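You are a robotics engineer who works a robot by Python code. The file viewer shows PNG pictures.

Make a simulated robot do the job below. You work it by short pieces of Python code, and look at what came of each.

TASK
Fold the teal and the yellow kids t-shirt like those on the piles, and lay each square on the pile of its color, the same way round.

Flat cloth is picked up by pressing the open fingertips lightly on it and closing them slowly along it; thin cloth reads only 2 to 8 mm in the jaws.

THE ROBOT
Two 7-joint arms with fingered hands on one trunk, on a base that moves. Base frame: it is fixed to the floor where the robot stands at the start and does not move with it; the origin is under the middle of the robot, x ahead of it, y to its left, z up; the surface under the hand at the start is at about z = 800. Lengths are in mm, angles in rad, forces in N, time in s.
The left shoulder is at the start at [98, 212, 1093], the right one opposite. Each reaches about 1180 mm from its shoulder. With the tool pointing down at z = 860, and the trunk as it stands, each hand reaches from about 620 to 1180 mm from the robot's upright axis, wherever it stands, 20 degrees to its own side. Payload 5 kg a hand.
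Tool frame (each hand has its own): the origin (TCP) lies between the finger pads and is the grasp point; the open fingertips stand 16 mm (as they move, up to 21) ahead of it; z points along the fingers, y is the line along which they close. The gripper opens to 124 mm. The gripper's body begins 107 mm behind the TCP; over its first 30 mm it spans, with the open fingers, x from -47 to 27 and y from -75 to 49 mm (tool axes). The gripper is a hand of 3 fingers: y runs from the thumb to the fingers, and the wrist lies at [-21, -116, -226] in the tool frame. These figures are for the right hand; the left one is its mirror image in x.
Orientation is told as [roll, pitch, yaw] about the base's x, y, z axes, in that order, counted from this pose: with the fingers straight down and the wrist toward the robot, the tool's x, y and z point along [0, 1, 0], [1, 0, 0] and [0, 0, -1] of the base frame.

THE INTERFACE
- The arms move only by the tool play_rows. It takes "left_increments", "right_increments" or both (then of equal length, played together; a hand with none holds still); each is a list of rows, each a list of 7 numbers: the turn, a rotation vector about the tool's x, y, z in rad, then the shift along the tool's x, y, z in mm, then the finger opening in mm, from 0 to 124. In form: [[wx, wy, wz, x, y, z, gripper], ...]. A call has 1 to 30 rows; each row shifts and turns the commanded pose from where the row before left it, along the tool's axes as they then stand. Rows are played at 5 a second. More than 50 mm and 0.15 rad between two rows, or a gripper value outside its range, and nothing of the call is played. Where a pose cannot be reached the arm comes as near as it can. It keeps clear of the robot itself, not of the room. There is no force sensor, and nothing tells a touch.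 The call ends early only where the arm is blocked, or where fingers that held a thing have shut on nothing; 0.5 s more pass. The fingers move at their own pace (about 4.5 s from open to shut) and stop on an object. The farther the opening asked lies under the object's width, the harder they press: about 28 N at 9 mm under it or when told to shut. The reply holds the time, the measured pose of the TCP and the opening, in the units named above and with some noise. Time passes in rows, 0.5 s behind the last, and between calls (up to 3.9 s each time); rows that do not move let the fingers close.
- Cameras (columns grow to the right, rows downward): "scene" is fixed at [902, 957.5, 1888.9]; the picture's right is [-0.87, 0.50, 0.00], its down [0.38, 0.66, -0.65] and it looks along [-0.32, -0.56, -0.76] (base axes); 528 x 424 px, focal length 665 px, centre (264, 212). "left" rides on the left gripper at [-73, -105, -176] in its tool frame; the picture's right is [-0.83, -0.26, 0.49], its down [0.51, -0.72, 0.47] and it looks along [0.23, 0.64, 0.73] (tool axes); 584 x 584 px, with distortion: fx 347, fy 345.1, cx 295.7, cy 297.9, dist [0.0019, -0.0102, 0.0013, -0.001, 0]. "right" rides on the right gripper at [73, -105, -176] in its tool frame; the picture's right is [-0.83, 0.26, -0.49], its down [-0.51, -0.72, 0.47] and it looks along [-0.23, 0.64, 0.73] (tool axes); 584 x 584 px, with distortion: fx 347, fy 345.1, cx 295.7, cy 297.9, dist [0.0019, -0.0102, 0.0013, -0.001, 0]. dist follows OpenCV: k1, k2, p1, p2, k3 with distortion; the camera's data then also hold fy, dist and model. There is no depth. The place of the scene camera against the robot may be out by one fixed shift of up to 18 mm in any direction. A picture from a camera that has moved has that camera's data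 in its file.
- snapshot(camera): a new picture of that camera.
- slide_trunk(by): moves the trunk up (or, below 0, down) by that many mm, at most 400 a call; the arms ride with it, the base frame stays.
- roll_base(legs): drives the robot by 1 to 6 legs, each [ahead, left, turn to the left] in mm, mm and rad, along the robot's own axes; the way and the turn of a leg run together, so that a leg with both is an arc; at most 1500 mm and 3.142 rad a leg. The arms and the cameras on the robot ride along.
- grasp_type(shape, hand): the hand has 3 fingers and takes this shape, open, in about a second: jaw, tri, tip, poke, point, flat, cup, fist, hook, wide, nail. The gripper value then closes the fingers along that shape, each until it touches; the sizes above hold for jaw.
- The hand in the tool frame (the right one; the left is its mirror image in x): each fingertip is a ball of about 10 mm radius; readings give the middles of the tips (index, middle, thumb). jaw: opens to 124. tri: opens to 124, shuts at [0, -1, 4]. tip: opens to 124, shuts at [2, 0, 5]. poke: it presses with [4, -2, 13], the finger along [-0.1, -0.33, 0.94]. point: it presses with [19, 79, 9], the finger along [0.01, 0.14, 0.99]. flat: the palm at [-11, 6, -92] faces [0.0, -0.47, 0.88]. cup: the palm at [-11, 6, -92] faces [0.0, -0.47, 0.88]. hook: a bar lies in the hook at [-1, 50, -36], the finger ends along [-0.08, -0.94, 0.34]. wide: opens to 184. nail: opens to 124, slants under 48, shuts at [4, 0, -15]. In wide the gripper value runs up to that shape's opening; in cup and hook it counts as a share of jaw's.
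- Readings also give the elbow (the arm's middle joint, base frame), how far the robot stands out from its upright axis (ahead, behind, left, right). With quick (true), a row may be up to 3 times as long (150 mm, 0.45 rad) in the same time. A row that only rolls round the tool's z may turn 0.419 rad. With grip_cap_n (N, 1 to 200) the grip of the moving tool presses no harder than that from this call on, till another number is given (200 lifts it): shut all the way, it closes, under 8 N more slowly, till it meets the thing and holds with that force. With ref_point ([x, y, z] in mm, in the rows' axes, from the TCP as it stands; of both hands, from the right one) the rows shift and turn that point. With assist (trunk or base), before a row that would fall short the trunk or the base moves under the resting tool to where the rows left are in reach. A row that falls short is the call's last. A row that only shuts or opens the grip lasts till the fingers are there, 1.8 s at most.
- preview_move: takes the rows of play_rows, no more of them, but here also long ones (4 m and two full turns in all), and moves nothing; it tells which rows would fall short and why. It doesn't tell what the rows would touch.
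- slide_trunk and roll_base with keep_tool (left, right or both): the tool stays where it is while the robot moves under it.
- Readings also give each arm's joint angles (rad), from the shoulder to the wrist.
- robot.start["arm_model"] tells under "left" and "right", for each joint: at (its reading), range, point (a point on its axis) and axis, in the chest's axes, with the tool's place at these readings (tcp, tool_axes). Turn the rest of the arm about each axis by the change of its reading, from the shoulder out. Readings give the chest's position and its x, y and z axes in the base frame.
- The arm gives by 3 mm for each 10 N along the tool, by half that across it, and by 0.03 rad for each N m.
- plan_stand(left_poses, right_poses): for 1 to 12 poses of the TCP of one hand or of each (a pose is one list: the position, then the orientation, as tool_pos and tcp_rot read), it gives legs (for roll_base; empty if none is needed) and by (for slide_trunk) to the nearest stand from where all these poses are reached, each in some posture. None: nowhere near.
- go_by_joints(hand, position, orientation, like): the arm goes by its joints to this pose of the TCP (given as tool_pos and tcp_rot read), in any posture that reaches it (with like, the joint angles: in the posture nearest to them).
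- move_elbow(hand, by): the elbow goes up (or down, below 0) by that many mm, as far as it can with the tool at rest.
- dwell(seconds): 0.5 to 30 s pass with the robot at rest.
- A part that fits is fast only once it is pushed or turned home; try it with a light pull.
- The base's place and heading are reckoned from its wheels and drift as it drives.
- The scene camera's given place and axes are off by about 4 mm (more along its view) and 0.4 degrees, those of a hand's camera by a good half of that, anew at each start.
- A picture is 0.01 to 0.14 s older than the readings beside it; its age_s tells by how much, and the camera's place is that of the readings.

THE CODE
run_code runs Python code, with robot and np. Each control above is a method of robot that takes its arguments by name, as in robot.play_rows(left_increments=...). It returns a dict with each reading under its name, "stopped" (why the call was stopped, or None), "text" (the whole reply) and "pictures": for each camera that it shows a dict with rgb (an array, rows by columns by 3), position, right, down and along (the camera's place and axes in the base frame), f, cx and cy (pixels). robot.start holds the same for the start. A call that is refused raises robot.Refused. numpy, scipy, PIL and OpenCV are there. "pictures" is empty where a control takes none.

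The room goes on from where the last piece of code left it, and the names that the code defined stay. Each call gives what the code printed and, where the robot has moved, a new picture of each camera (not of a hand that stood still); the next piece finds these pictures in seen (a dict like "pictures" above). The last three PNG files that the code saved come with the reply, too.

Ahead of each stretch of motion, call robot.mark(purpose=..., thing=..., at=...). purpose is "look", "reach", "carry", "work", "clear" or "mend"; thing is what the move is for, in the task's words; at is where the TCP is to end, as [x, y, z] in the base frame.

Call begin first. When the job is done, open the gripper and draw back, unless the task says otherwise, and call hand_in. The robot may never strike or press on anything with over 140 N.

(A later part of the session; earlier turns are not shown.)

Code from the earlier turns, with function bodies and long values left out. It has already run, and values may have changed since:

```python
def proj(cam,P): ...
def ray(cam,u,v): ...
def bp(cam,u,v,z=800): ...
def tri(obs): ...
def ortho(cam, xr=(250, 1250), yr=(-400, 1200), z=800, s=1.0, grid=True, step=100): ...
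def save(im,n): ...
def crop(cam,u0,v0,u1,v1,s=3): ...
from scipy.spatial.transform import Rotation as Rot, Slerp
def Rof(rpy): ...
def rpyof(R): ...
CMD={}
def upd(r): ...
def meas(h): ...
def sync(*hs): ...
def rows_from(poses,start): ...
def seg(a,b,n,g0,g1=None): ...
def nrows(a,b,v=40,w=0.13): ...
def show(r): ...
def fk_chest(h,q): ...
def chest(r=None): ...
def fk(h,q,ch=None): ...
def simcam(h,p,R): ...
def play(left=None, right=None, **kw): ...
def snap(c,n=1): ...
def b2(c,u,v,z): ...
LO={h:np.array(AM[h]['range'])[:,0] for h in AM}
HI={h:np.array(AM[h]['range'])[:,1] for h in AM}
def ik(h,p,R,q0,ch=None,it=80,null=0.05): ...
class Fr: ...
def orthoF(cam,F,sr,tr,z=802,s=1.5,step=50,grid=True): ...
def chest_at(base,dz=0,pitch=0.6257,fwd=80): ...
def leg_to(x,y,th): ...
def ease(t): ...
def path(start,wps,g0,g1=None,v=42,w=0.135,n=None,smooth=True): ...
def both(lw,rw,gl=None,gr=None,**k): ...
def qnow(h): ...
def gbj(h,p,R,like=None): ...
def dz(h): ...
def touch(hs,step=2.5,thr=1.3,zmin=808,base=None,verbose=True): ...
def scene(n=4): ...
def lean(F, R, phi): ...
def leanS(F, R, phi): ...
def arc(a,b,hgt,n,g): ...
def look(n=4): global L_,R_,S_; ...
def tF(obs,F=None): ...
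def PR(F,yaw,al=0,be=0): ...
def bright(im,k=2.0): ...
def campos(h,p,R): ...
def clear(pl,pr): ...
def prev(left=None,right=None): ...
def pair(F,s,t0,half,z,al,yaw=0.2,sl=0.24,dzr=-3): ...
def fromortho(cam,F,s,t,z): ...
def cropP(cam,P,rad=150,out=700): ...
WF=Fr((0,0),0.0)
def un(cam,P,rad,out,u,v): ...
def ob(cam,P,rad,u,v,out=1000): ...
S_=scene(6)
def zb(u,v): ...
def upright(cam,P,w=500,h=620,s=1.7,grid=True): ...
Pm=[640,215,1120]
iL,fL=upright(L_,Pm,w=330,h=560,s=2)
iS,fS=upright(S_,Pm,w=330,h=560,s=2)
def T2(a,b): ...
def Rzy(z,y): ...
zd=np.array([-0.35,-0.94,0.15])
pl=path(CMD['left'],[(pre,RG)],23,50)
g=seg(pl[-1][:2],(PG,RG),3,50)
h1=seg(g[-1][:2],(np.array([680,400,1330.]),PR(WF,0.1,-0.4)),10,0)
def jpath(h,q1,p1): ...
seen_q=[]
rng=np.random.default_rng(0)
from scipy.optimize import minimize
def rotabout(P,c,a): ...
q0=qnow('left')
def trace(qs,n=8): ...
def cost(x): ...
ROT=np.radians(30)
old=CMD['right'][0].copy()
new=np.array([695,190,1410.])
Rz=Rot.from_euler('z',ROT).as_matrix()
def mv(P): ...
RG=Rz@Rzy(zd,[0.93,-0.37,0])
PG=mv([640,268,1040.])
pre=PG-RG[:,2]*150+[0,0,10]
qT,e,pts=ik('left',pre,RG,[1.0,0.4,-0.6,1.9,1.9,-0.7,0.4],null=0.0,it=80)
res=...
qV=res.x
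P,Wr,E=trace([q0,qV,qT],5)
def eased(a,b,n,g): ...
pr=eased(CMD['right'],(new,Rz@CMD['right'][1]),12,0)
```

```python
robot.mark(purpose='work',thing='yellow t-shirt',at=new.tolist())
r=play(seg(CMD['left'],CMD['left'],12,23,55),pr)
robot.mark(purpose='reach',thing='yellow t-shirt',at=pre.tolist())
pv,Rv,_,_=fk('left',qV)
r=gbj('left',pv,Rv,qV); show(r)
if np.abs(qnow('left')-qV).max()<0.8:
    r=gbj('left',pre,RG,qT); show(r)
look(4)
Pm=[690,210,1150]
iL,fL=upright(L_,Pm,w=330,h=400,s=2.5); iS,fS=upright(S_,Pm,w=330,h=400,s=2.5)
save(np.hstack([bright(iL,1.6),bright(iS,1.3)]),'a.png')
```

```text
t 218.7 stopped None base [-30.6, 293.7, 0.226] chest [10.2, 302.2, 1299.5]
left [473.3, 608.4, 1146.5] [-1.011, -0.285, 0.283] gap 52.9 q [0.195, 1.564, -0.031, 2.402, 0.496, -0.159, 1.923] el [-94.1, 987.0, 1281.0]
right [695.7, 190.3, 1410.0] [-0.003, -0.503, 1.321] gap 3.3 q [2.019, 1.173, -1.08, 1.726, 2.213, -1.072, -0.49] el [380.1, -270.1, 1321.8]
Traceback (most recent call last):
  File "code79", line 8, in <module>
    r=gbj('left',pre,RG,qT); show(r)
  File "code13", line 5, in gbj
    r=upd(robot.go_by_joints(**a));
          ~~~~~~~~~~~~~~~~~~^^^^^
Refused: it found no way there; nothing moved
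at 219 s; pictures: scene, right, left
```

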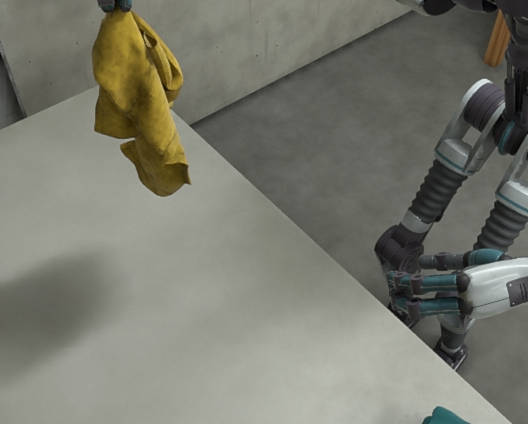

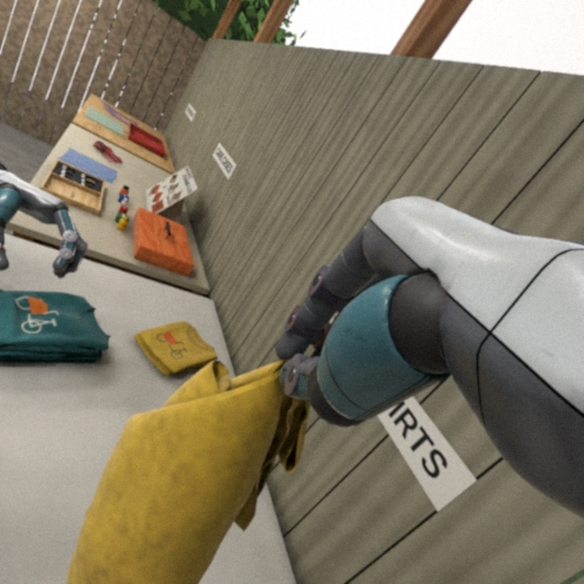

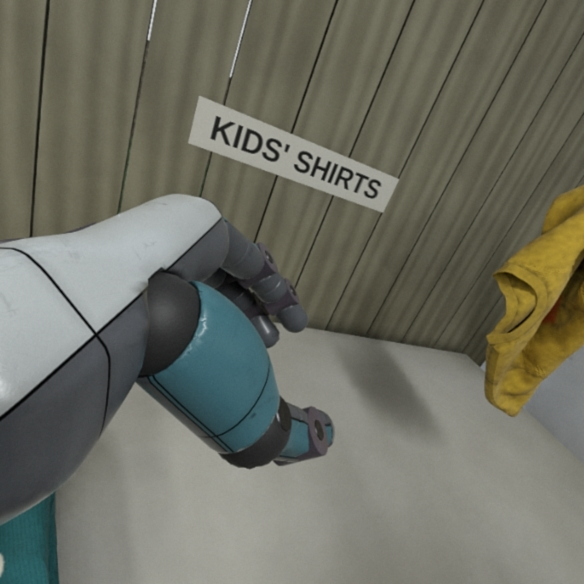

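```python
qa=qnow('left'); ok=False
for f in(0.6,0.4):
    qm=qa*(1-f)+qT*f; qm[5]=-0.4; pm,Rm,pts,_=fk('left',qm); print(qm.round(2),pm.round(),jpath('left',qm,pm)[:2])
    try:
        r=gbj('left',pm,Rm,qm); ok=True; show(r); break
    except robot.Refused as e: print(e)
pl=path(CMD['left'],[(pre,RG)],55,v=35); g=seg(pl[-1][:2],(PG,RG),3,50)
h1=seg(g[-1][:2],(np.array([680,400,1330.]),PR(WF,0.1,-0.4)),10,0)
print(prev(pl+g+h1))
```

```text
[ 0.55  0.96 -0.41  2.11  1.17 -0.4   1.24] [ 569.  576. 1015.] (54, 0)
t 221.9 stopped None base [-30.6, 293.7, 0.226] chest [10.6, 302.5, 1299.0]
left [569.5, 576.3, 1015.2] [-1.31, 0.059, 0.384] gap 52.9 q [0.614, 1.03, -0.51, 2.115, 1.122, -0.325, 1.333] el [-23.0, 924.0, 1043.9]
right [695.8, 190.5, 1410.3] [-0.003, -0.503, 1.321] gap 3.3 q [2.021, 1.173, -1.079, 1.724, 2.211, -1.073, -0.489] el [381.0, -268.6, 1321.9]
every row is in reach
at 222 s; pictures: scene, left
```

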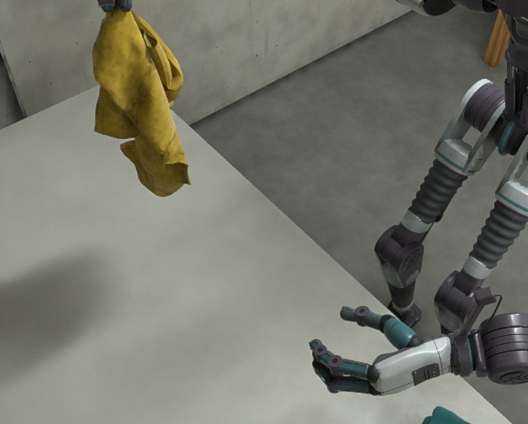

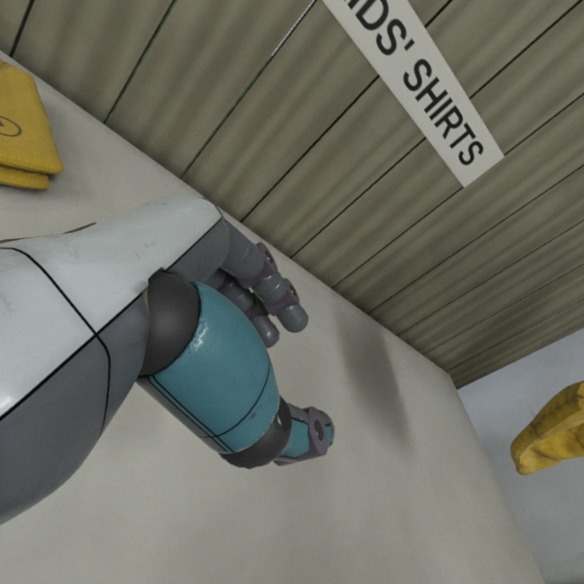

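```python
look(3); La=L_
r=play(pl); show(r)
look(5)
Pm=[690,220,1130]
iL,fL=upright(L_,Pm,w=300,h=300,s=3); iS,fS=upright(S_,Pm,w=300,h=300,s=3)
save(np.hstack([bright(iL,1.6),bright(iS,1.3)]),'a.png')
```

```text
t 223.9 stopped None base [-30.5, 293.6, 0.226] chest [10.7, 301.8, 1299.6]
left [644.0, 381.6, 1068.2] [-1.716, 0.002, 0.166] gap 52.9 q [0.831, 0.602, -0.73, 1.922, 1.681, -0.202, 0.766] el [118.1, 802.0, 934.9]
right [696.2, 189.8, 1410.6] [-0.003, -0.503, 1.321] gap 3.3 q [2.019, 1.173, -1.079, 1.724, 2.213, -1.073, -0.49] el [380.1, -270.0, 1322.8]
at 225 s; pictures: scene, left, a.png
```

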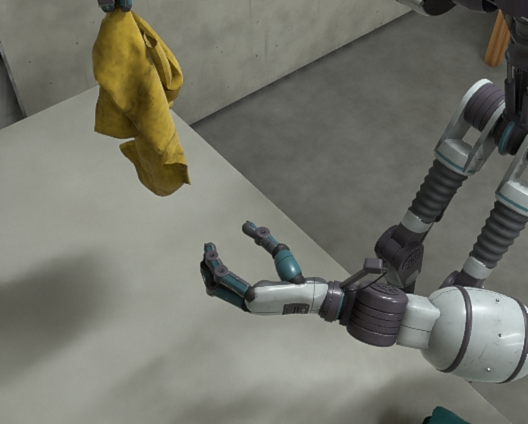

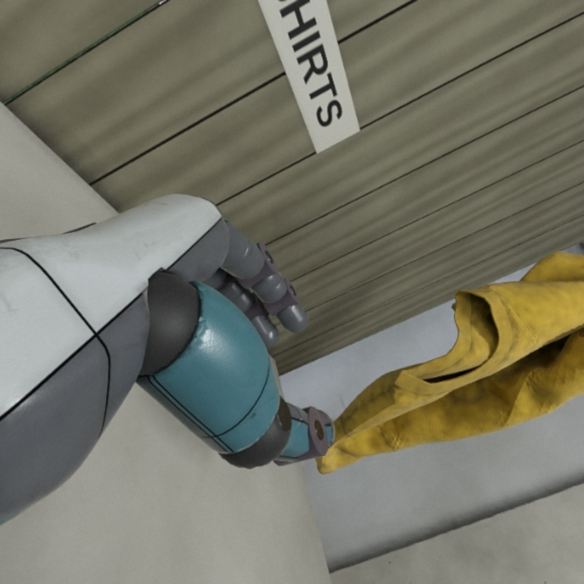

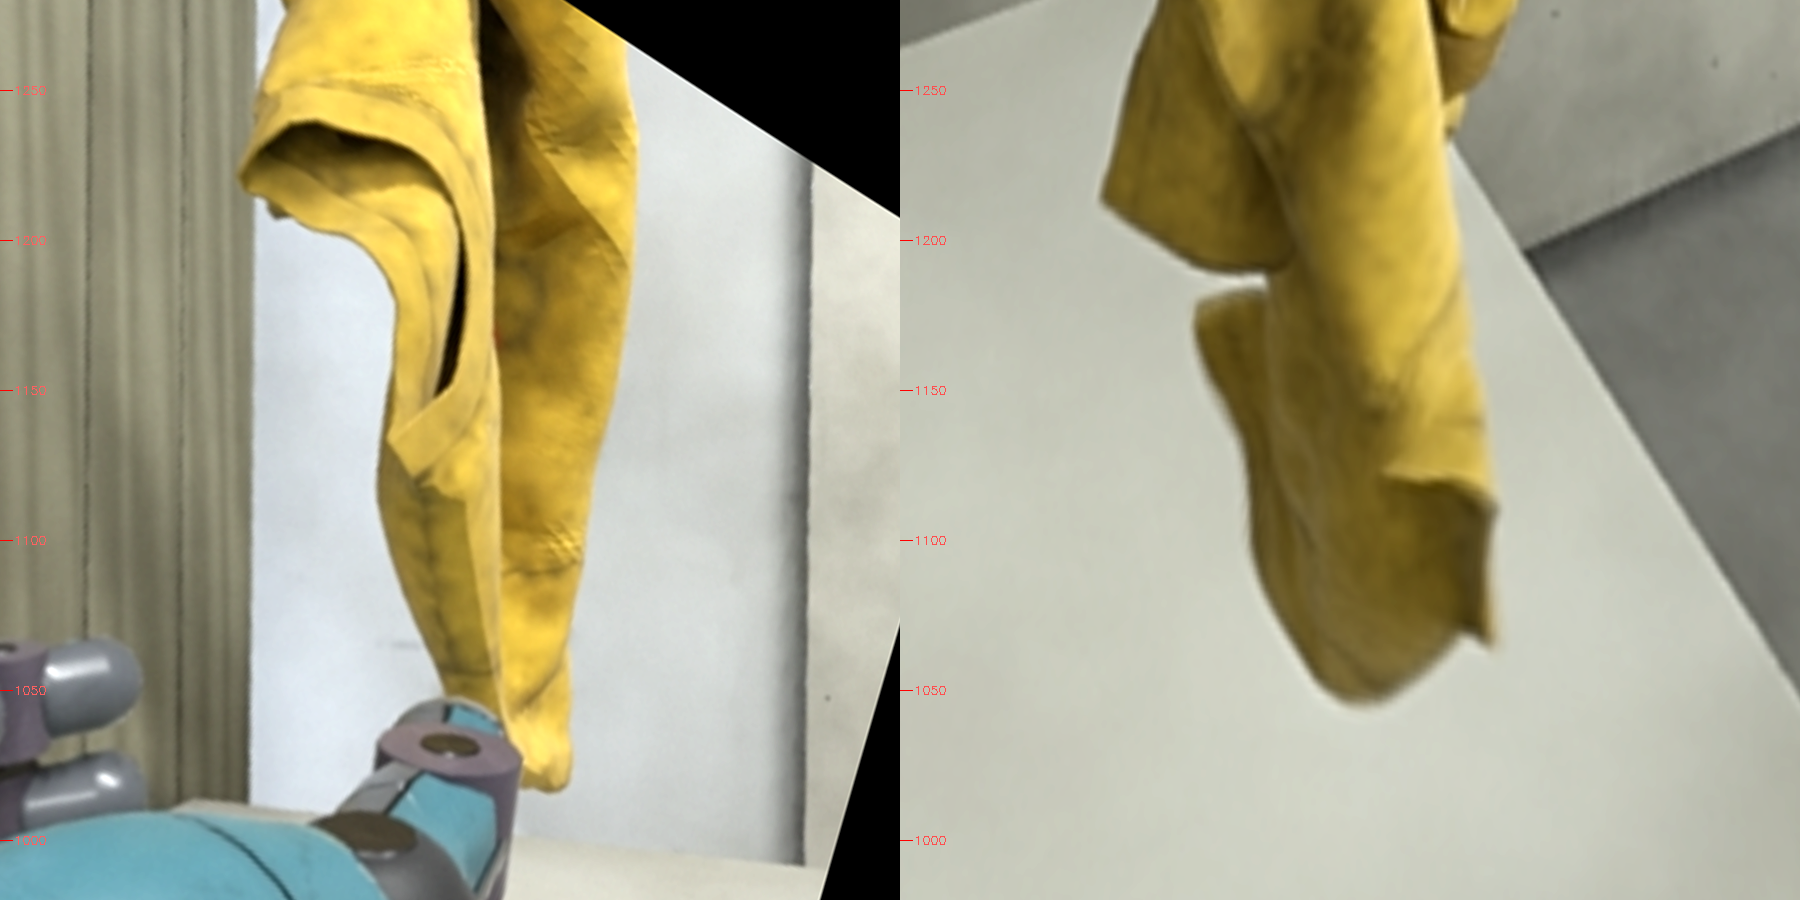

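```python
def T2(a,b,off=900): return tF([fL(*a),fS(b[0]-off,b[1])],WF)
print('N2',T2((390,435),(1492,645)),'N2base',T2((418,480),(1462,632)))
for b in[(1420,678),(1395,698),(1370,706)]: print('seam',T2((455,672),b))
print('N1',T2((243,185),(1385,476)))
print('cuffbot',T2((565,785),(1198,315)))
print(PG,CMD['left'][0])
```

```text
N2 (array([ 667.2,  292.9, 1131.2]), array([0.7, 0.7])) N2base (array([ 670. ,  274.9, 1118.9]), array([0.2, 0.2]))
seam (array([ 673.9,  238.7, 1062.4]), array([4.4, 4.4]))
seam (array([ 679.4,  235.1, 1059.1]), array([0.4, 0.4]))
seam (array([ 684.9,  229.8, 1056.2]), array([2.4, 2.4]))
N1 (array([ 706.3,  303.4, 1201.7]), array([2.8, 2.8]))
cuffbot (array([709.9,  32.9, 988.3]), array([22.5, 22.5]))
[ 668.5        235.8993464 1080.       ] [ 643.81681497  382.18183526 1067.81500894]
at 225 s; pictures: none, as the robot has not moved
```

```python
RG2=Rzy([0.17,-0.95,0.24],[0.98,0.19,0]); PG2=np.array([679,233,1074.])
pl=path(CMD['left'],[(PG2-RG2[:,2]*70,RG2),(PG2,RG2)],55,v=20)
t=prev(pl); print(t)
if t.startswith('every'):
    robot.mark(purpose='reach',thing='yellow t-shirt',at=PG2.tolist())
    pl+=seg(pl[-1][:2],pl[-1][:2],10,55,0)+[(PG2,RG2,0)]*2
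    r=play(pl); show(r); print(r['left_fingertips'])
    look(4); save(bright(crop(L_,230,200,584,500,3),1.7),'a.png'); save(bright(crop(S_,90,80,260,260,5),1.3),'b.png')
```

```text
every row is in reach
t 230.8 stopped None base [-30.6, 293.7, 0.226] chest [10.5, 302.3, 1299.6]
left [678.8, 233.0, 1073.5] [-1.814, -0.002, 0.176] gap 6.7 q [0.784, 0.223, -0.71, 1.805, 1.178, -0.236, 1.035] el [164.0, 641.1, 867.9]
right [696.0, 190.4, 1410.1] [-0.003, -0.503, 1.321] gap 3.3 q [2.019, 1.173, -1.08, 1.726, 2.213, -1.072, -0.49] el [380.0, -270.0, 1322.0]
[[-10.0, 12.4, 4.0], [15.1, 8.2, 2.3], [0.5, -4.3, 0.4]]
at 233 s; pictures: scene, left, a.png, b.png
```

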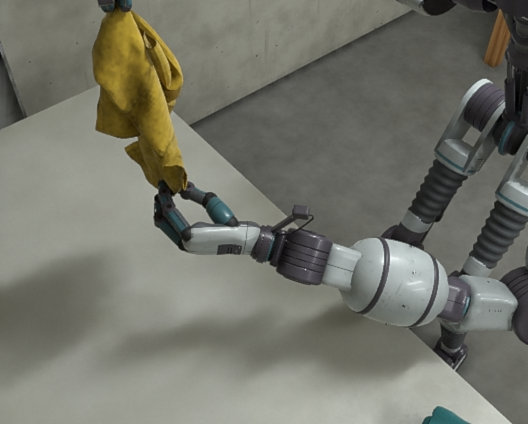

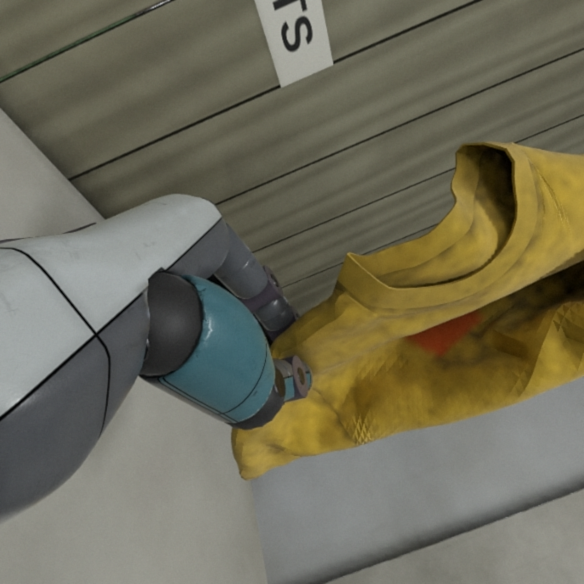

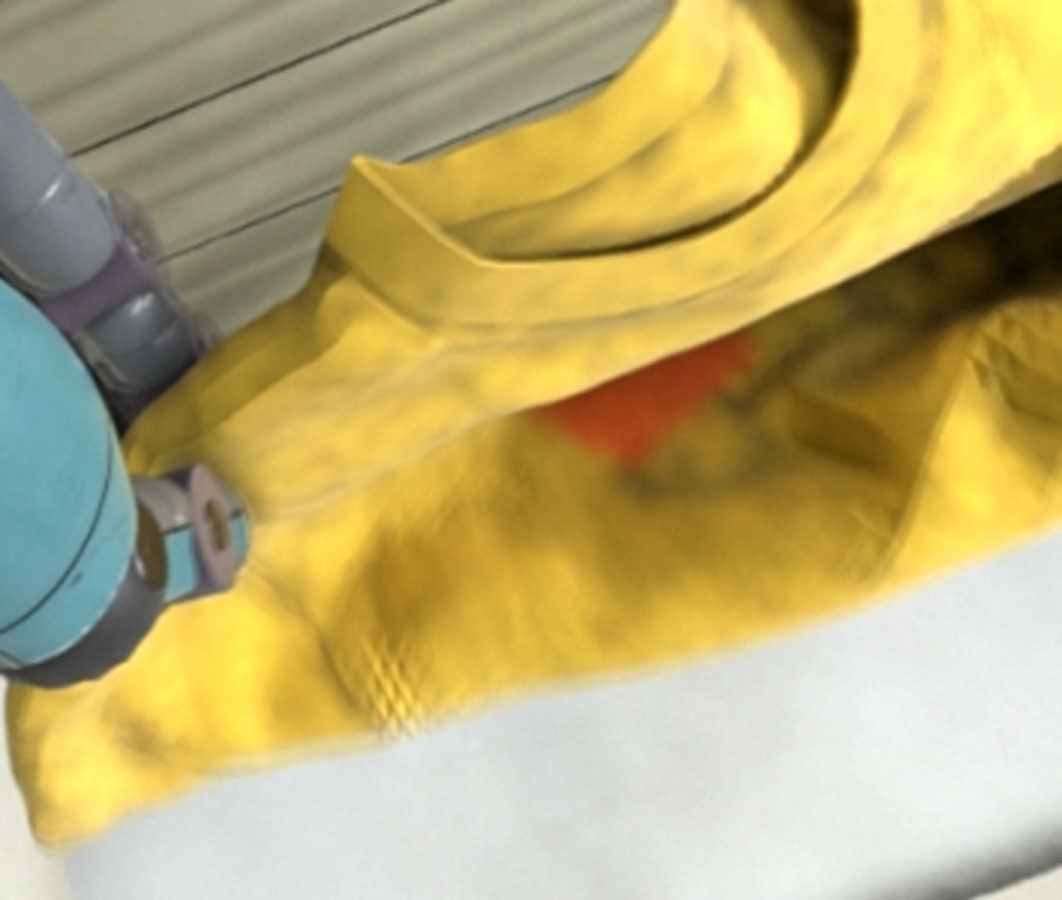

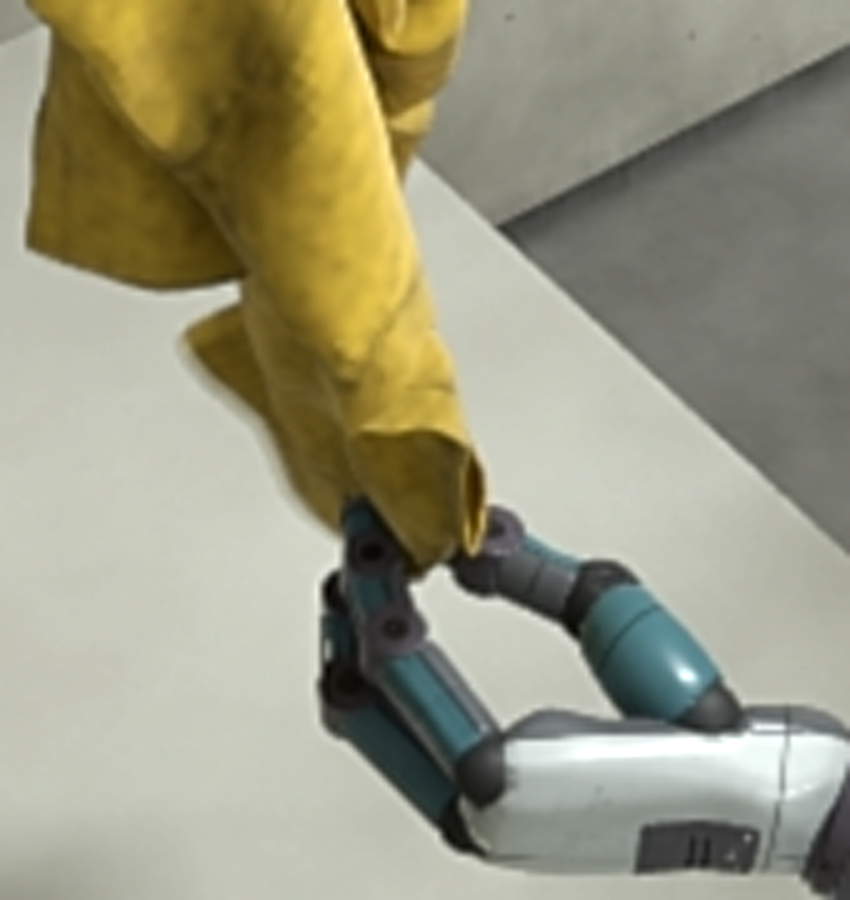

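```python
HL=(np.array([660,330,1385.]),PR(WF,0.05,-0.4))
sl=Slerp([0,1],Rot.from_matrix([CMD['left'][1],HL[1]]))
pl=path(CMD['left'],[(np.array([672,320,1170.]),sl(0.35).as_matrix()),(np.array([665,350,1300.]),sl(0.75).as_matrix()),HL],0,n=20)
RRo=PR(WF,1.1,-0.7)
pr=path(CMD['right'],[(np.array([692,90,1370.]),PR(WF,1.25,-0.55)),(np.array([688,40,1280.]),PR(WF,1.15,-0.65)),(np.array([680,70,1190.]),RRo)],0,n=20)
print([round(np.linalg.norm(a[0]-b[0])) for a,b in zip(pl,pr)],clear(pl,pr)); t=prev(pl,pr); print(t)
if t.startswith('every'):
    robot.mark(purpose='work',thing='yellow t-shirt',at=HL[0].tolist())
    r=play(pl,pr); show(r)
    look(1); save(bright(crop(S_,60,0,300,300,3.3),1.3),'a.png')
```

```text
[330, 323, 318, 314, 311, 308, 305, 303, 301, 301, 303, 305, 308, 310, 312, 314, 316, 318, 321, 326] 248
every row is in reach
t 238.2 stopped None base [-30.6, 293.7, 0.226] chest [10.4, 302.1, 1300.1]
left [660.1, 329.5, 1385.4] [-0.002, -0.398, 0.051] gap 3.7 q [1.92, 0.243, -0.939, 1.957, 0.668, -1.871, 1.059] el [420.8, 704.2, 1297.2]
right [681.3, 70.7, 1189.8] [-0.002, -0.7, 1.103] gap 3.3 q [1.585, 1.599, -1.218, 1.955, 2.74, -0.552, -1.234] el [207.2, -361.0, 1297.0]
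at 239 s; pictures: scene, right, left, a.png
```

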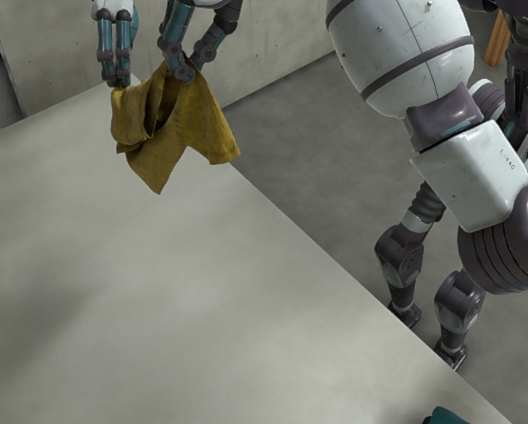

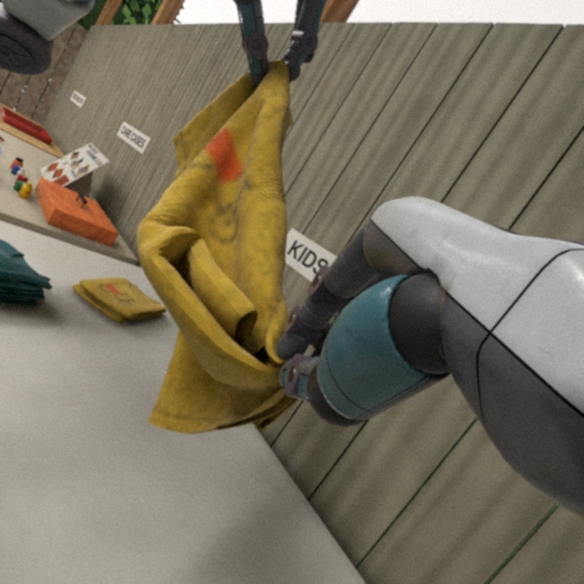

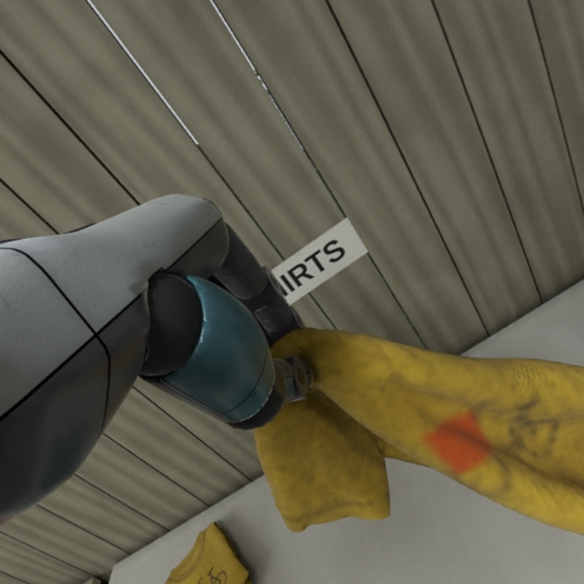

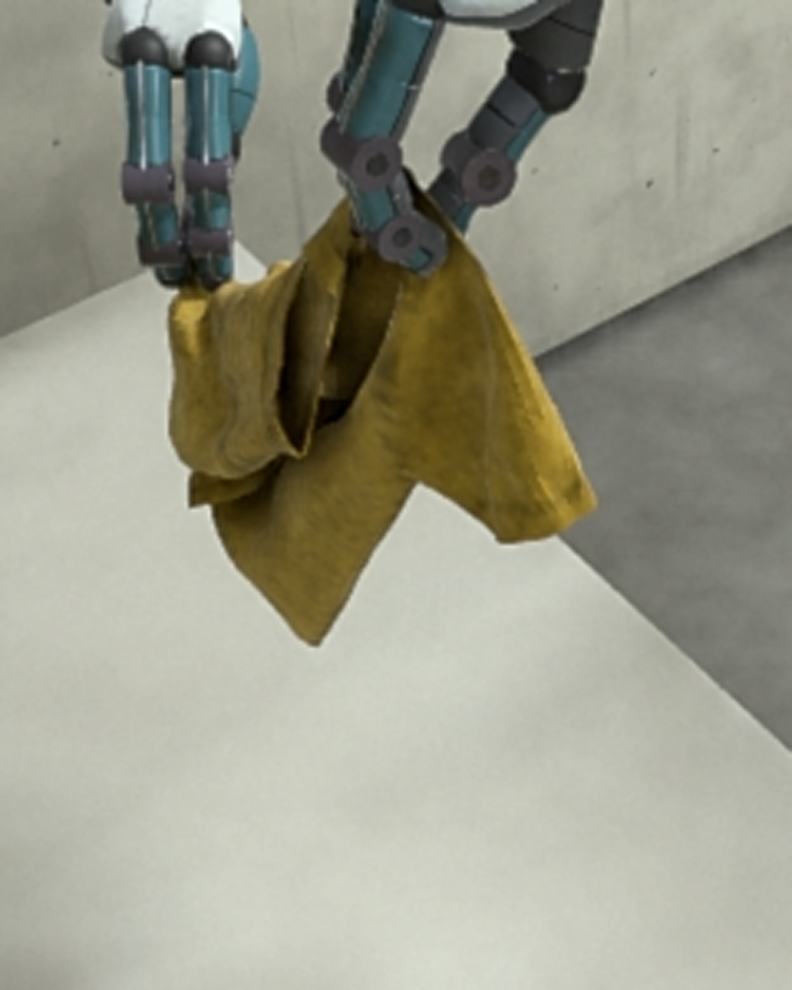

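```python
robot.mark(purpose='clear',thing='yellow t-shirt',at=[660,20,1150])
a=CMD['right']; pr=seg(a,a,4,0,24)+path(a,[(np.array([680,25,1165.]),PR(WF,1.05,-0.75,-0.25))],24,55,v=14,w=0.06)
r=play(None,pr); r=upd(robot.dwell(seconds=3)); show(r)
look(1); Pm=[660,320,1120]
iR,fR=upright(R_,Pm,w=400,h=620,s=1.8); iS,fS=upright(S_,Pm,w=400,h=620,s=1.8)
save(np.hstack([bright(iR,1.4),bright(iS,1.5)]),'a.png')
```

```text
t 245.9 stopped None base [-30.6, 293.7, 0.226] chest [10.5, 302.2, 1300.1]
left [660.2, 329.7, 1385.2] [-0.002, -0.398, 0.051] gap 3.7 q [1.92, 0.243, -0.939, 1.957, 0.668, -1.871, 1.059] el [420.8, 704.2, 1297.2]
right [680.3, 26.2, 1164.9] [-0.246, -0.752, 1.047] gap 54.4 q [1.888, 1.728, -1.611, 2.082, 2.864, -0.267, -1.552] el [144.9, -373.8, 1294.1]
at 247 s; pictures: scene, right, a.png
```

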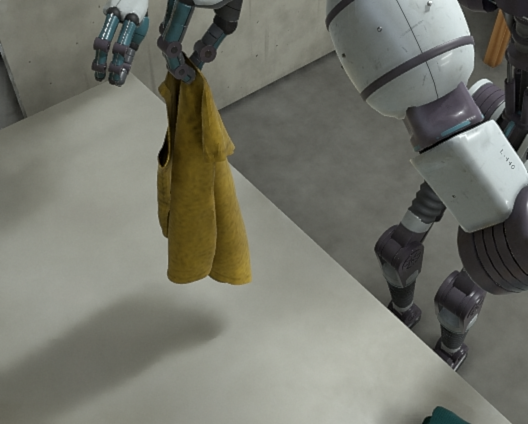

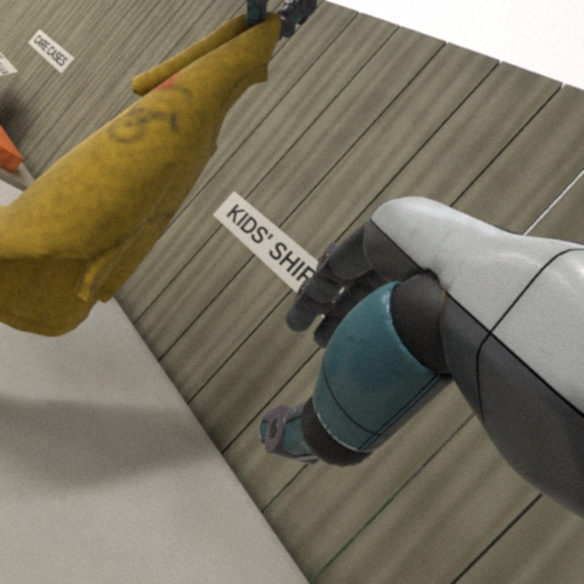

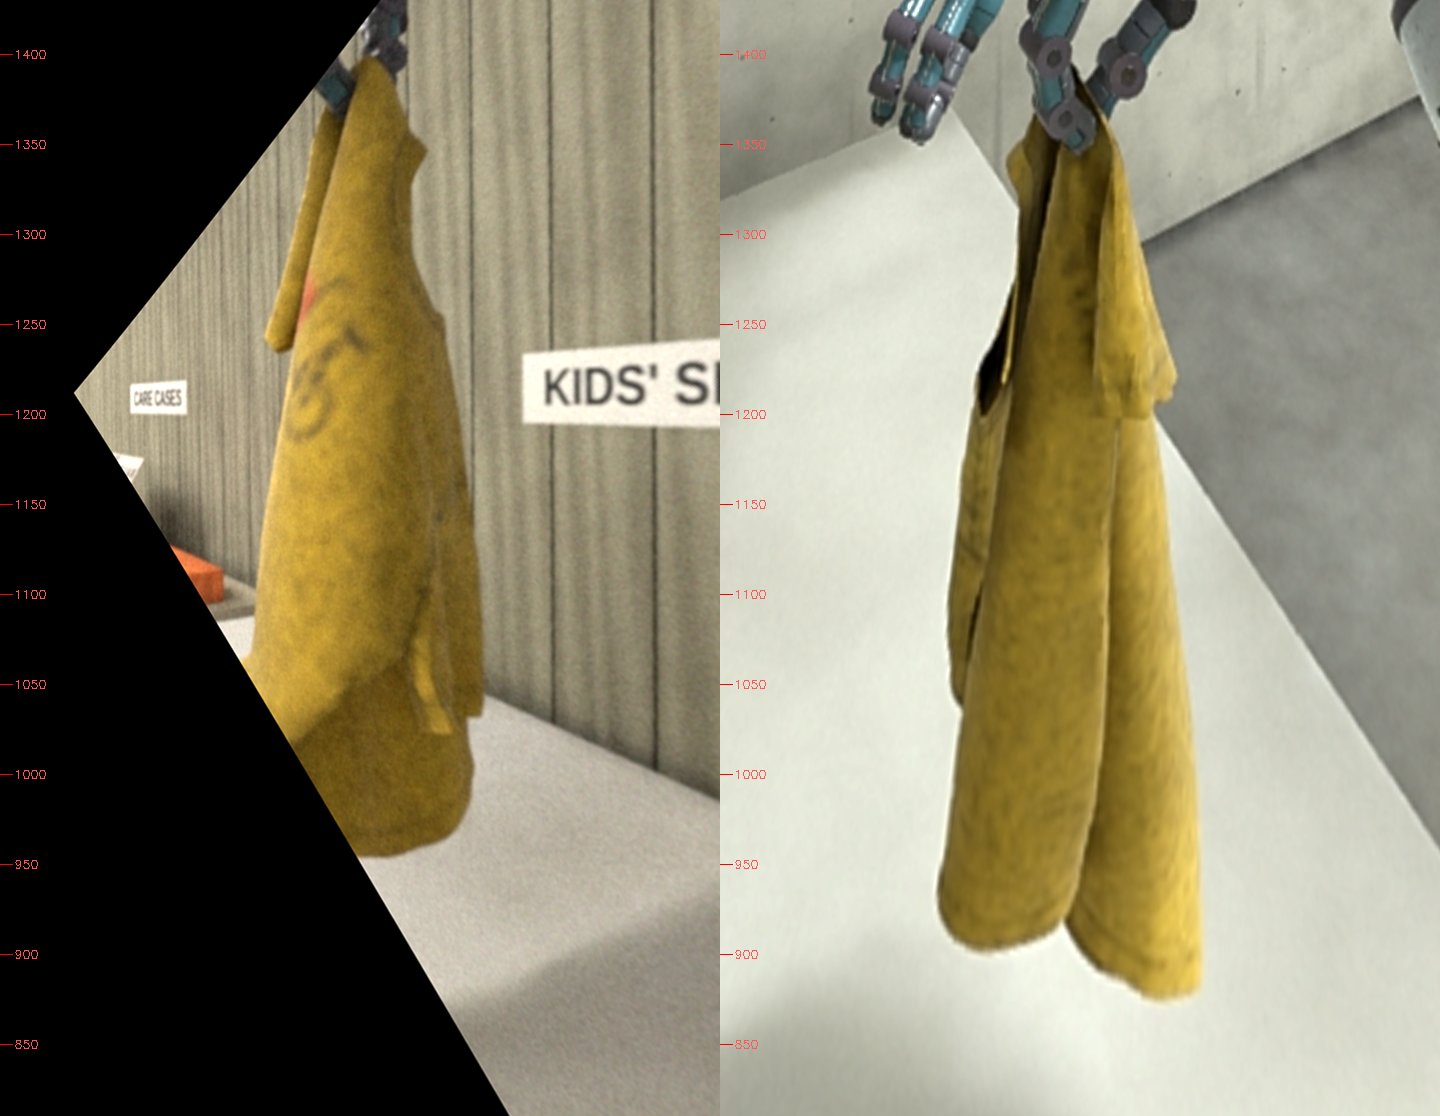

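```python
r=upd(robot.dwell(seconds=2)); look(3)
iR,fR=upright(R_,[690,300,1200],w=200,h=400,s=3); iS,fS=upright(S_,[690,300,1200],w=200,h=400,s=3)
save(np.hstack([bright(iR,1.6),bright(iS,1.6)]),'a.png'); save(bright(crop(L_,200,280,584,584,2.5),1.9),'b.png')
```

```text
at 249 s; pictures: scene, a.png, b.png
```

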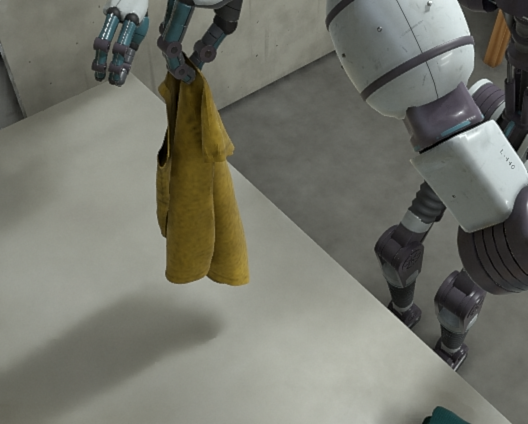

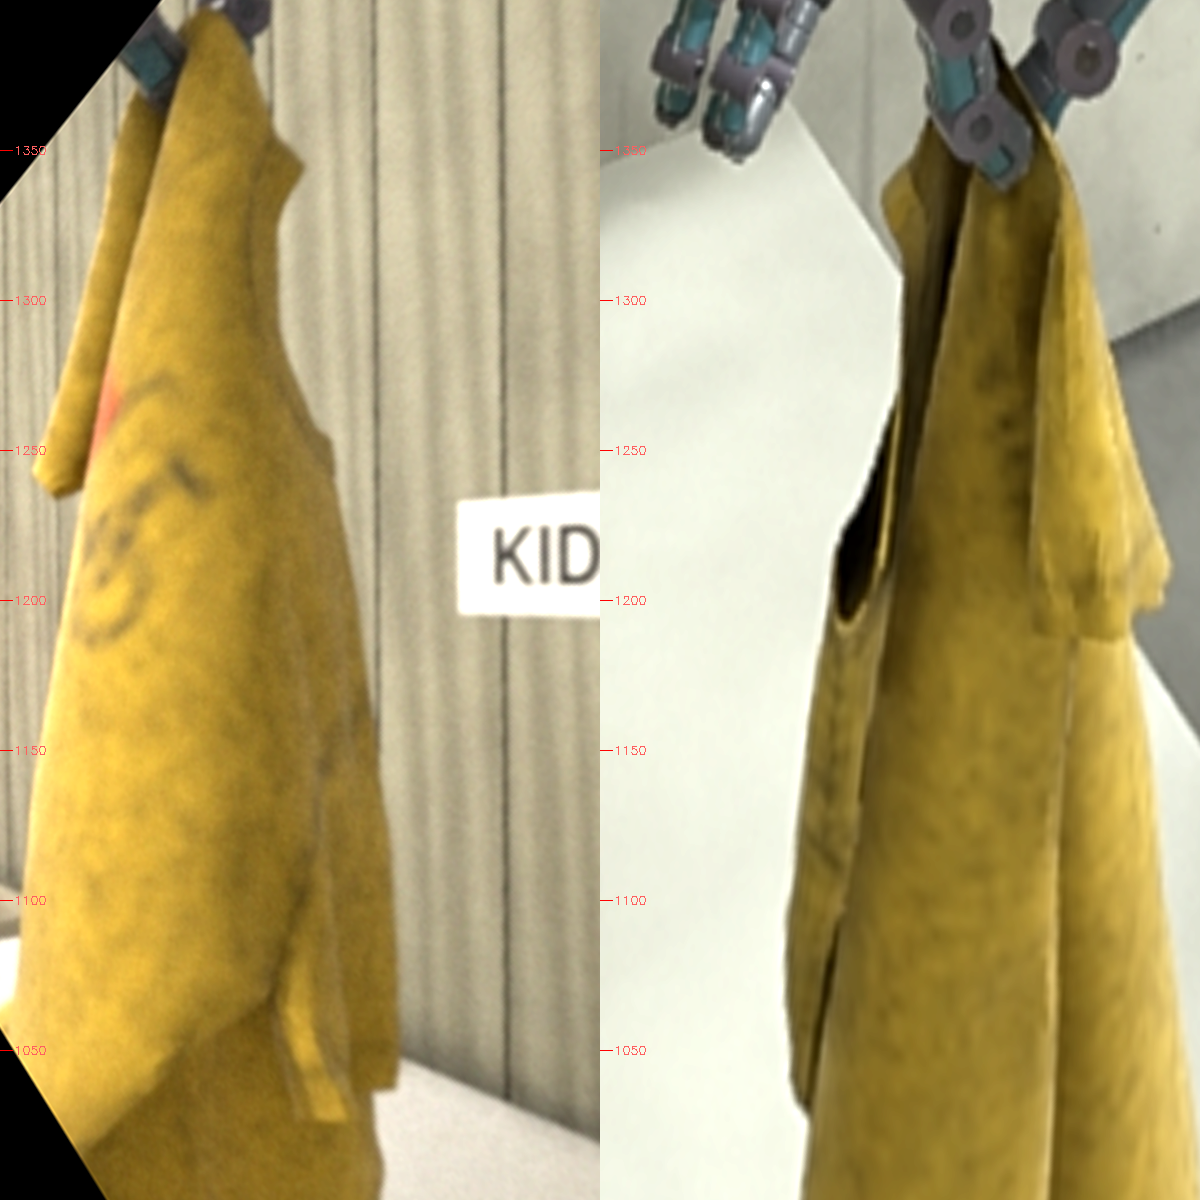

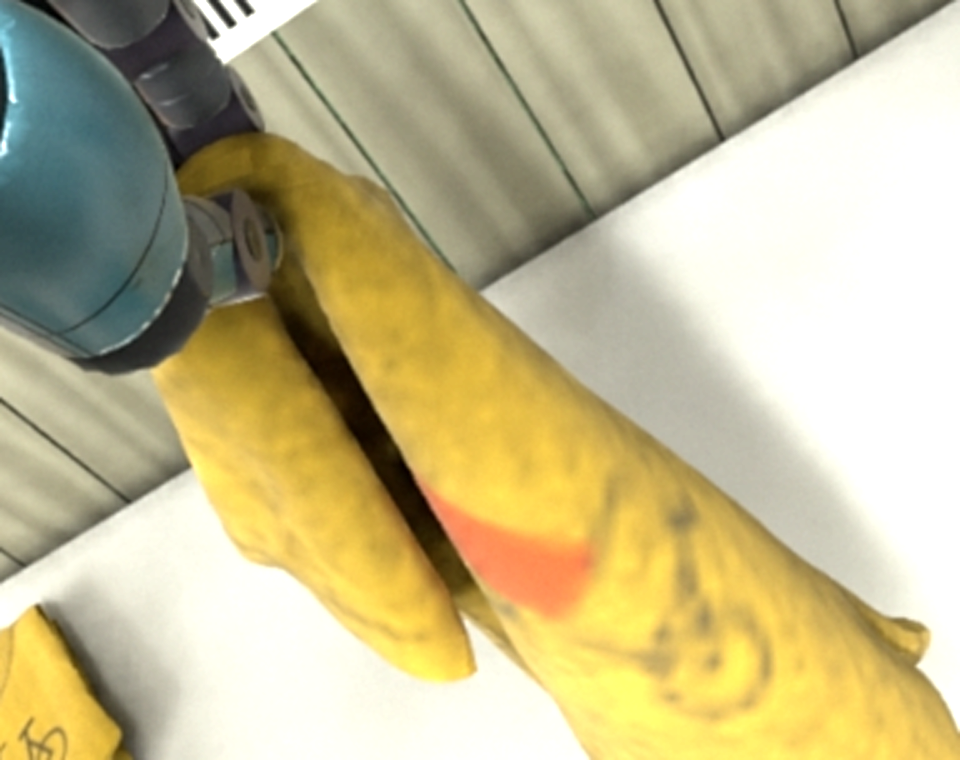

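```python
def T3(a,b,off=600): return tF([fR(*a),fS(b[0]-off,b[1])],WF)
for n,a,b in[('N2',(303,165),(882,195)),('N1',(330,437),(845,625)),('seam',(376,720),(828,862)),('seam2',(378,760),(828,862)),('tip',(398,1088),(808,1115)),('S2',(60,495),(1165,585))]: print(n,T3(a,b))
for yaw,al,p in[(-2.3,-0.4,(640,330,1385)),(-2.5,-0.2,(600,330,1385)),(-2.7,0.0,(600,330,1385)),(-2.7,-0.3,(560,350,1385))]:
    mid=((np.array(p)+HL[0])/2,PR(WF,yaw/2,(al-0.4)/2))
    print(yaw,al,prev(path(CMD['left'],[mid,(np.array(p,float),PR(WF,yaw,al))],0)))
```

```text
N2 (array([ 702.6,  320.4, 1353.1]), array([0.6, 0.6]))
N1 (array([ 730.9,  359. , 1262. ]), array([3.2, 3.2]))
seam (array([ 728.2,  324.8, 1154.7]), array([5.6, 5.6]))
seam2 (array([ 724. ,  314.5, 1141.9]), array([4.5, 4.5]))
tip (array([ 721.8,  293.1, 1033.5]), array([1.9, 1.9]))
S2 (array([ 623.2,  357.8, 1236.8]), array([2.3, 2.3]))
-2.3 -0.4 every row is in reach
-2.5 -0.2 every row is in reach
-2.7 0.0 every row is in reach
-2.7 -0.3 every row is in reach
at 249 s; pictures: scene
```

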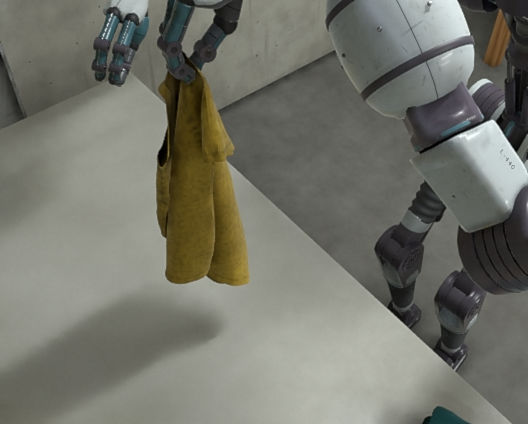

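```python
HL2=(np.array([705,330,1385.]),PR(WF,-2.55,-0.25))
N=28
pl=[(HL[0]+(HL2[0]-HL[0])*ease(k/N),PR(WF,0.05-2.6*ease(k/N),-0.4+0.15*ease(k/N)),0) for k in range(1,N+1)]
RGr=Rzy([0.12,0.98,-0.05],[0.98,-0.12,0]); preR=np.array([635,140,1150.])
pr=path(CMD['right'],[(preR,RGr)],55,40,n=N)
print(np.abs(np.array(rows_from(pl,CMD['left']))[:,:3]).max(),clear(pl,pr)); t=prev(pl,pr); print(t)
if t.startswith('every'):
    robot.mark(purpose='reach',thing='yellow t-shirt',at=preR.tolist())
    r=play(pl,pr); show(r); r=upd(robot.dwell(seconds=3))
    look(2); Pm=[660,300,1170]
    iR,fR=upright(R_,Pm,w=260,h=360,s=3); iS,fS=upright(S_,Pm,w=260,h=360,s=3)
    save(np.hstack([bright(iR,1.5),bright(iS,1.5)]),'a.png')
```

```text
0.13194710878768662 257
left hand would fall short: row 24, 25 (row 24: joint 5, 6 at its end (1 is at the shoulder); short by 2.0 mm and 0.07 rad; no clear posture reaches the last pose from here; it does with the base 100.0 mm ahead and 0.0 to the left; it does with the tool turned by [-0.087, -0.506, 0.087] rad about the base axes; with assist the robot looks for a place from which the rows are in reach)
right hand would fall short: row 19, 21, 23, 25, 27 (row 19: joint 3, 5 at its end (1 is at the shoulder); short by 4.0 mm and 0.052 rad; another posture of the arm reaches the last pose; with assist the robot looks for a place from which the rows are in reach)
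at 249 s; pictures: scene
```

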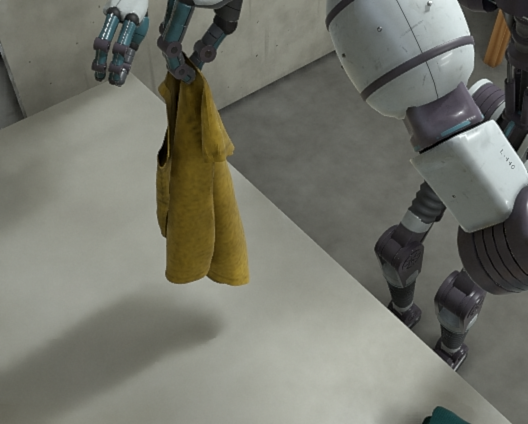

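```python
HL2=(np.array([670,330,1380.]),PR(WF,-2.5,0.1))
pl=[(HL[0]+(HL2[0]-HL[0])*ease(k/N),PR(WF,0.05-2.55*ease(k/N),-0.4+0.5*ease(k/N)),0) for k in range(1,N+1)]
t=prev(pl); print(t)
RGr=Rzy([0.05,0.98,-0.1],[0.98,-0.05,0]); preR=np.array([603,140,1160.]); 
for s in([0.8,0.6,-0.7,1.9,1.7,-0.3,0.8],[1.2,1.0,-1.2,2.0,2.2,-0.3,0.0],[1.0,0.4,-0.8,2.0,1.2,-0.5,1.0],[1.6,1.3,-1.6,2.0,2.5,-0.3,0.0]):
    q,e,pts=ik('right',preR,RGr,s,null=0.0,it=80); q2,e2,pts2=ik('right',preR+RGr[:,2]*160,RGr,q,null=0.0,it=80); print(q.round(2),round(e),pts[3].round(),jpath('right',q,preR)[:2],'->',q2.round(2),pts2[3].round())
```

```text
every row is in reach
[ 0.37  1.83 -0.5   2.26  1.49  0.48  1.48] 0 [ 214. -347. 1399.] (42, 37) -> [ 1.16  1.32 -1.09  2.32  2.79  0.32 -0.02] [ 292. -317. 1197.]
[-0.4   1.34  0.56  2.26  2.86 -0.08 -0.07] 0 [ 141. -367. 1207.] (57, 5) -> [ 1.06  1.31 -0.98  2.32  2.86  0.32 -0.11] [ 288. -317. 1185.]
[-0.84  1.43  0.92  2.26  0.94  0.13  1.9 ] 0 [ 156. -372. 1259.] (59, 31) -> [-0.53  2.06  0.38  2.32  2.17  0.7   0.89] [ 372. -259. 1410.]
[ 2.74  1.8  -2.57  2.26  2.86 -0.08 -0.07] 17 [ 142. -368. 1208.] (12, 5) -> [ 2.47  1.2  -2.57  2.32  2.23  0.59  0.76] [ 353. -285. 1362.]
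at 249 s; pictures: scene
```

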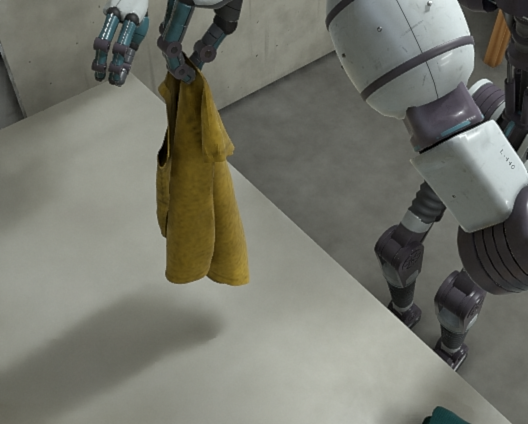

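```python
HL2=(np.array([720,310,1380.]),PR(WF,-2.2,-0.05))
N=25
pl=[(HL[0]+(HL2[0]-HL[0])*ease(k/N),PR(WF,0.05-2.25*ease(k/N),-0.4+0.35*ease(k/N)),0) for k in range(1,N+1)]
print(prev(pl))
RGr=Rzy([-0.28,0.96,-0.15],[0.96,0.28,0]); PGr=np.array([676,275,1146.]); preR=PGr-RGr[:,2]*165
seen_q=[]
for i in range(70):
    s=np.array([0.5,0.2,-1.6,2,0.5,-0.8,-0.5])+rng.random(7)*[1.5,1.2,1.4,0,2.2,0.8,2]
    q,e,pts=ik('right',preR,RGr,s,null=0.0,it=50)
    if e<2 and all(np.abs(q-x).max()>0.3 for x in seen_q):
        seen_q.append(q); q2,e2,pts2=ik('right',PGr,RGr,q,null=0.0,it=50); print(q.round(2),pts[3].round(),jpath('right',q,preR)[:2],'->',q2.round(2),pts2[3].round())
pr=path(CMD['right'],[(preR,RGr)],55,40,n=14); print(prev(None,pr+seg(pr[-1][:2],(PGr,RGr),5,40)))
```

```text
every row is in reach
[ 0.67  1.01 -0.05  1.74  2.19 -0.91  0.44] [ 272. -269. 1057.] (85, 0) -> [ 0.77  0.96 -0.33  1.96  1.92 -0.61  0.68] [ 297. -245. 1042.]
[ 0.81  1.26 -0.41  1.74  2.59 -0.72  0.17] [ 272. -317. 1158.] (28, 0) -> [ 1.    1.16 -0.71  1.96  2.31 -0.4   0.41] [ 314. -286. 1136.]
[ 1.1   1.36 -0.82  1.74  2.86 -0.66 -0.04] [ 278. -328. 1216.] (12, 0) -> [ 1.23  1.24 -1.01  1.96  2.62 -0.32  0.15] [ 324. -296. 1183.]
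[ 2.58  1.31 -2.57  1.74  0.41  0.68  2.56] [ 308. -316. 1351.] (96, 31) -> [ 2.28  1.21 -2.26  1.96  0.77  0.38  2.17] [ 362. -283. 1332.]
[ 1.74  1.41 -1.56  1.74 -0.01  0.64  2.89] [ 287. -330. 1270.] (110, 12) -> [ 1.68  1.28 -1.54  1.96  0.06  0.28  2.79] [ 339. -299. 1247.]
every row is in reach
at 249 s; pictures: scene
```

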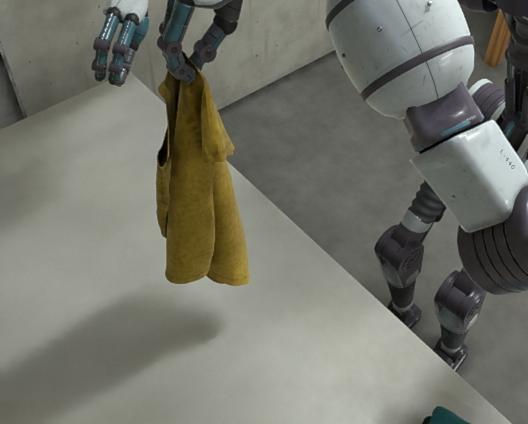

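```python
robot.mark(purpose='work',thing='yellow t-shirt',at=HL2[0].tolist())
r=play(pl,seg(CMD['right'],CMD['right'],N,55,40))
robot.mark(purpose='reach',thing='yellow t-shirt',at=preR.tolist())
r=gbj('right',preR,RGr,[0.67,1.01,-0.05,1.74,2.19,-0.91,0.44]); show(r)
look(2); Pm=[680,270,1190]
iR,fR=upright(R_,Pm,w=260,h=360,s=3); iS,fS=upright(S_,Pm,w=260,h=360,s=3)
save(np.hstack([bright(iR,1.5),bright(iS,1.5)]),'a.png')
```

```text
t 259.5 stopped None base [-30.6, 293.7, 0.226] chest [10.5, 302.5, 1299.6]
left [720.0, 310.3, 1379.3] [0.0, -0.053, -2.202] gap 3.7 q [2.222, -0.04, -1.239, 0.661, 2.243, -1.958, -1.396] el [437.8, 564.0, 1428.2]
right [721.2, 118.5, 1171.1] [1.424, 0.0, 0.286] gap 40.7 q [1.03, 1.347, -0.721, 1.735, 2.808, -0.674, 0.005] el [276.9, -326.8, 1205.0]
at 261 s; pictures: scene, right, left, a.png
```

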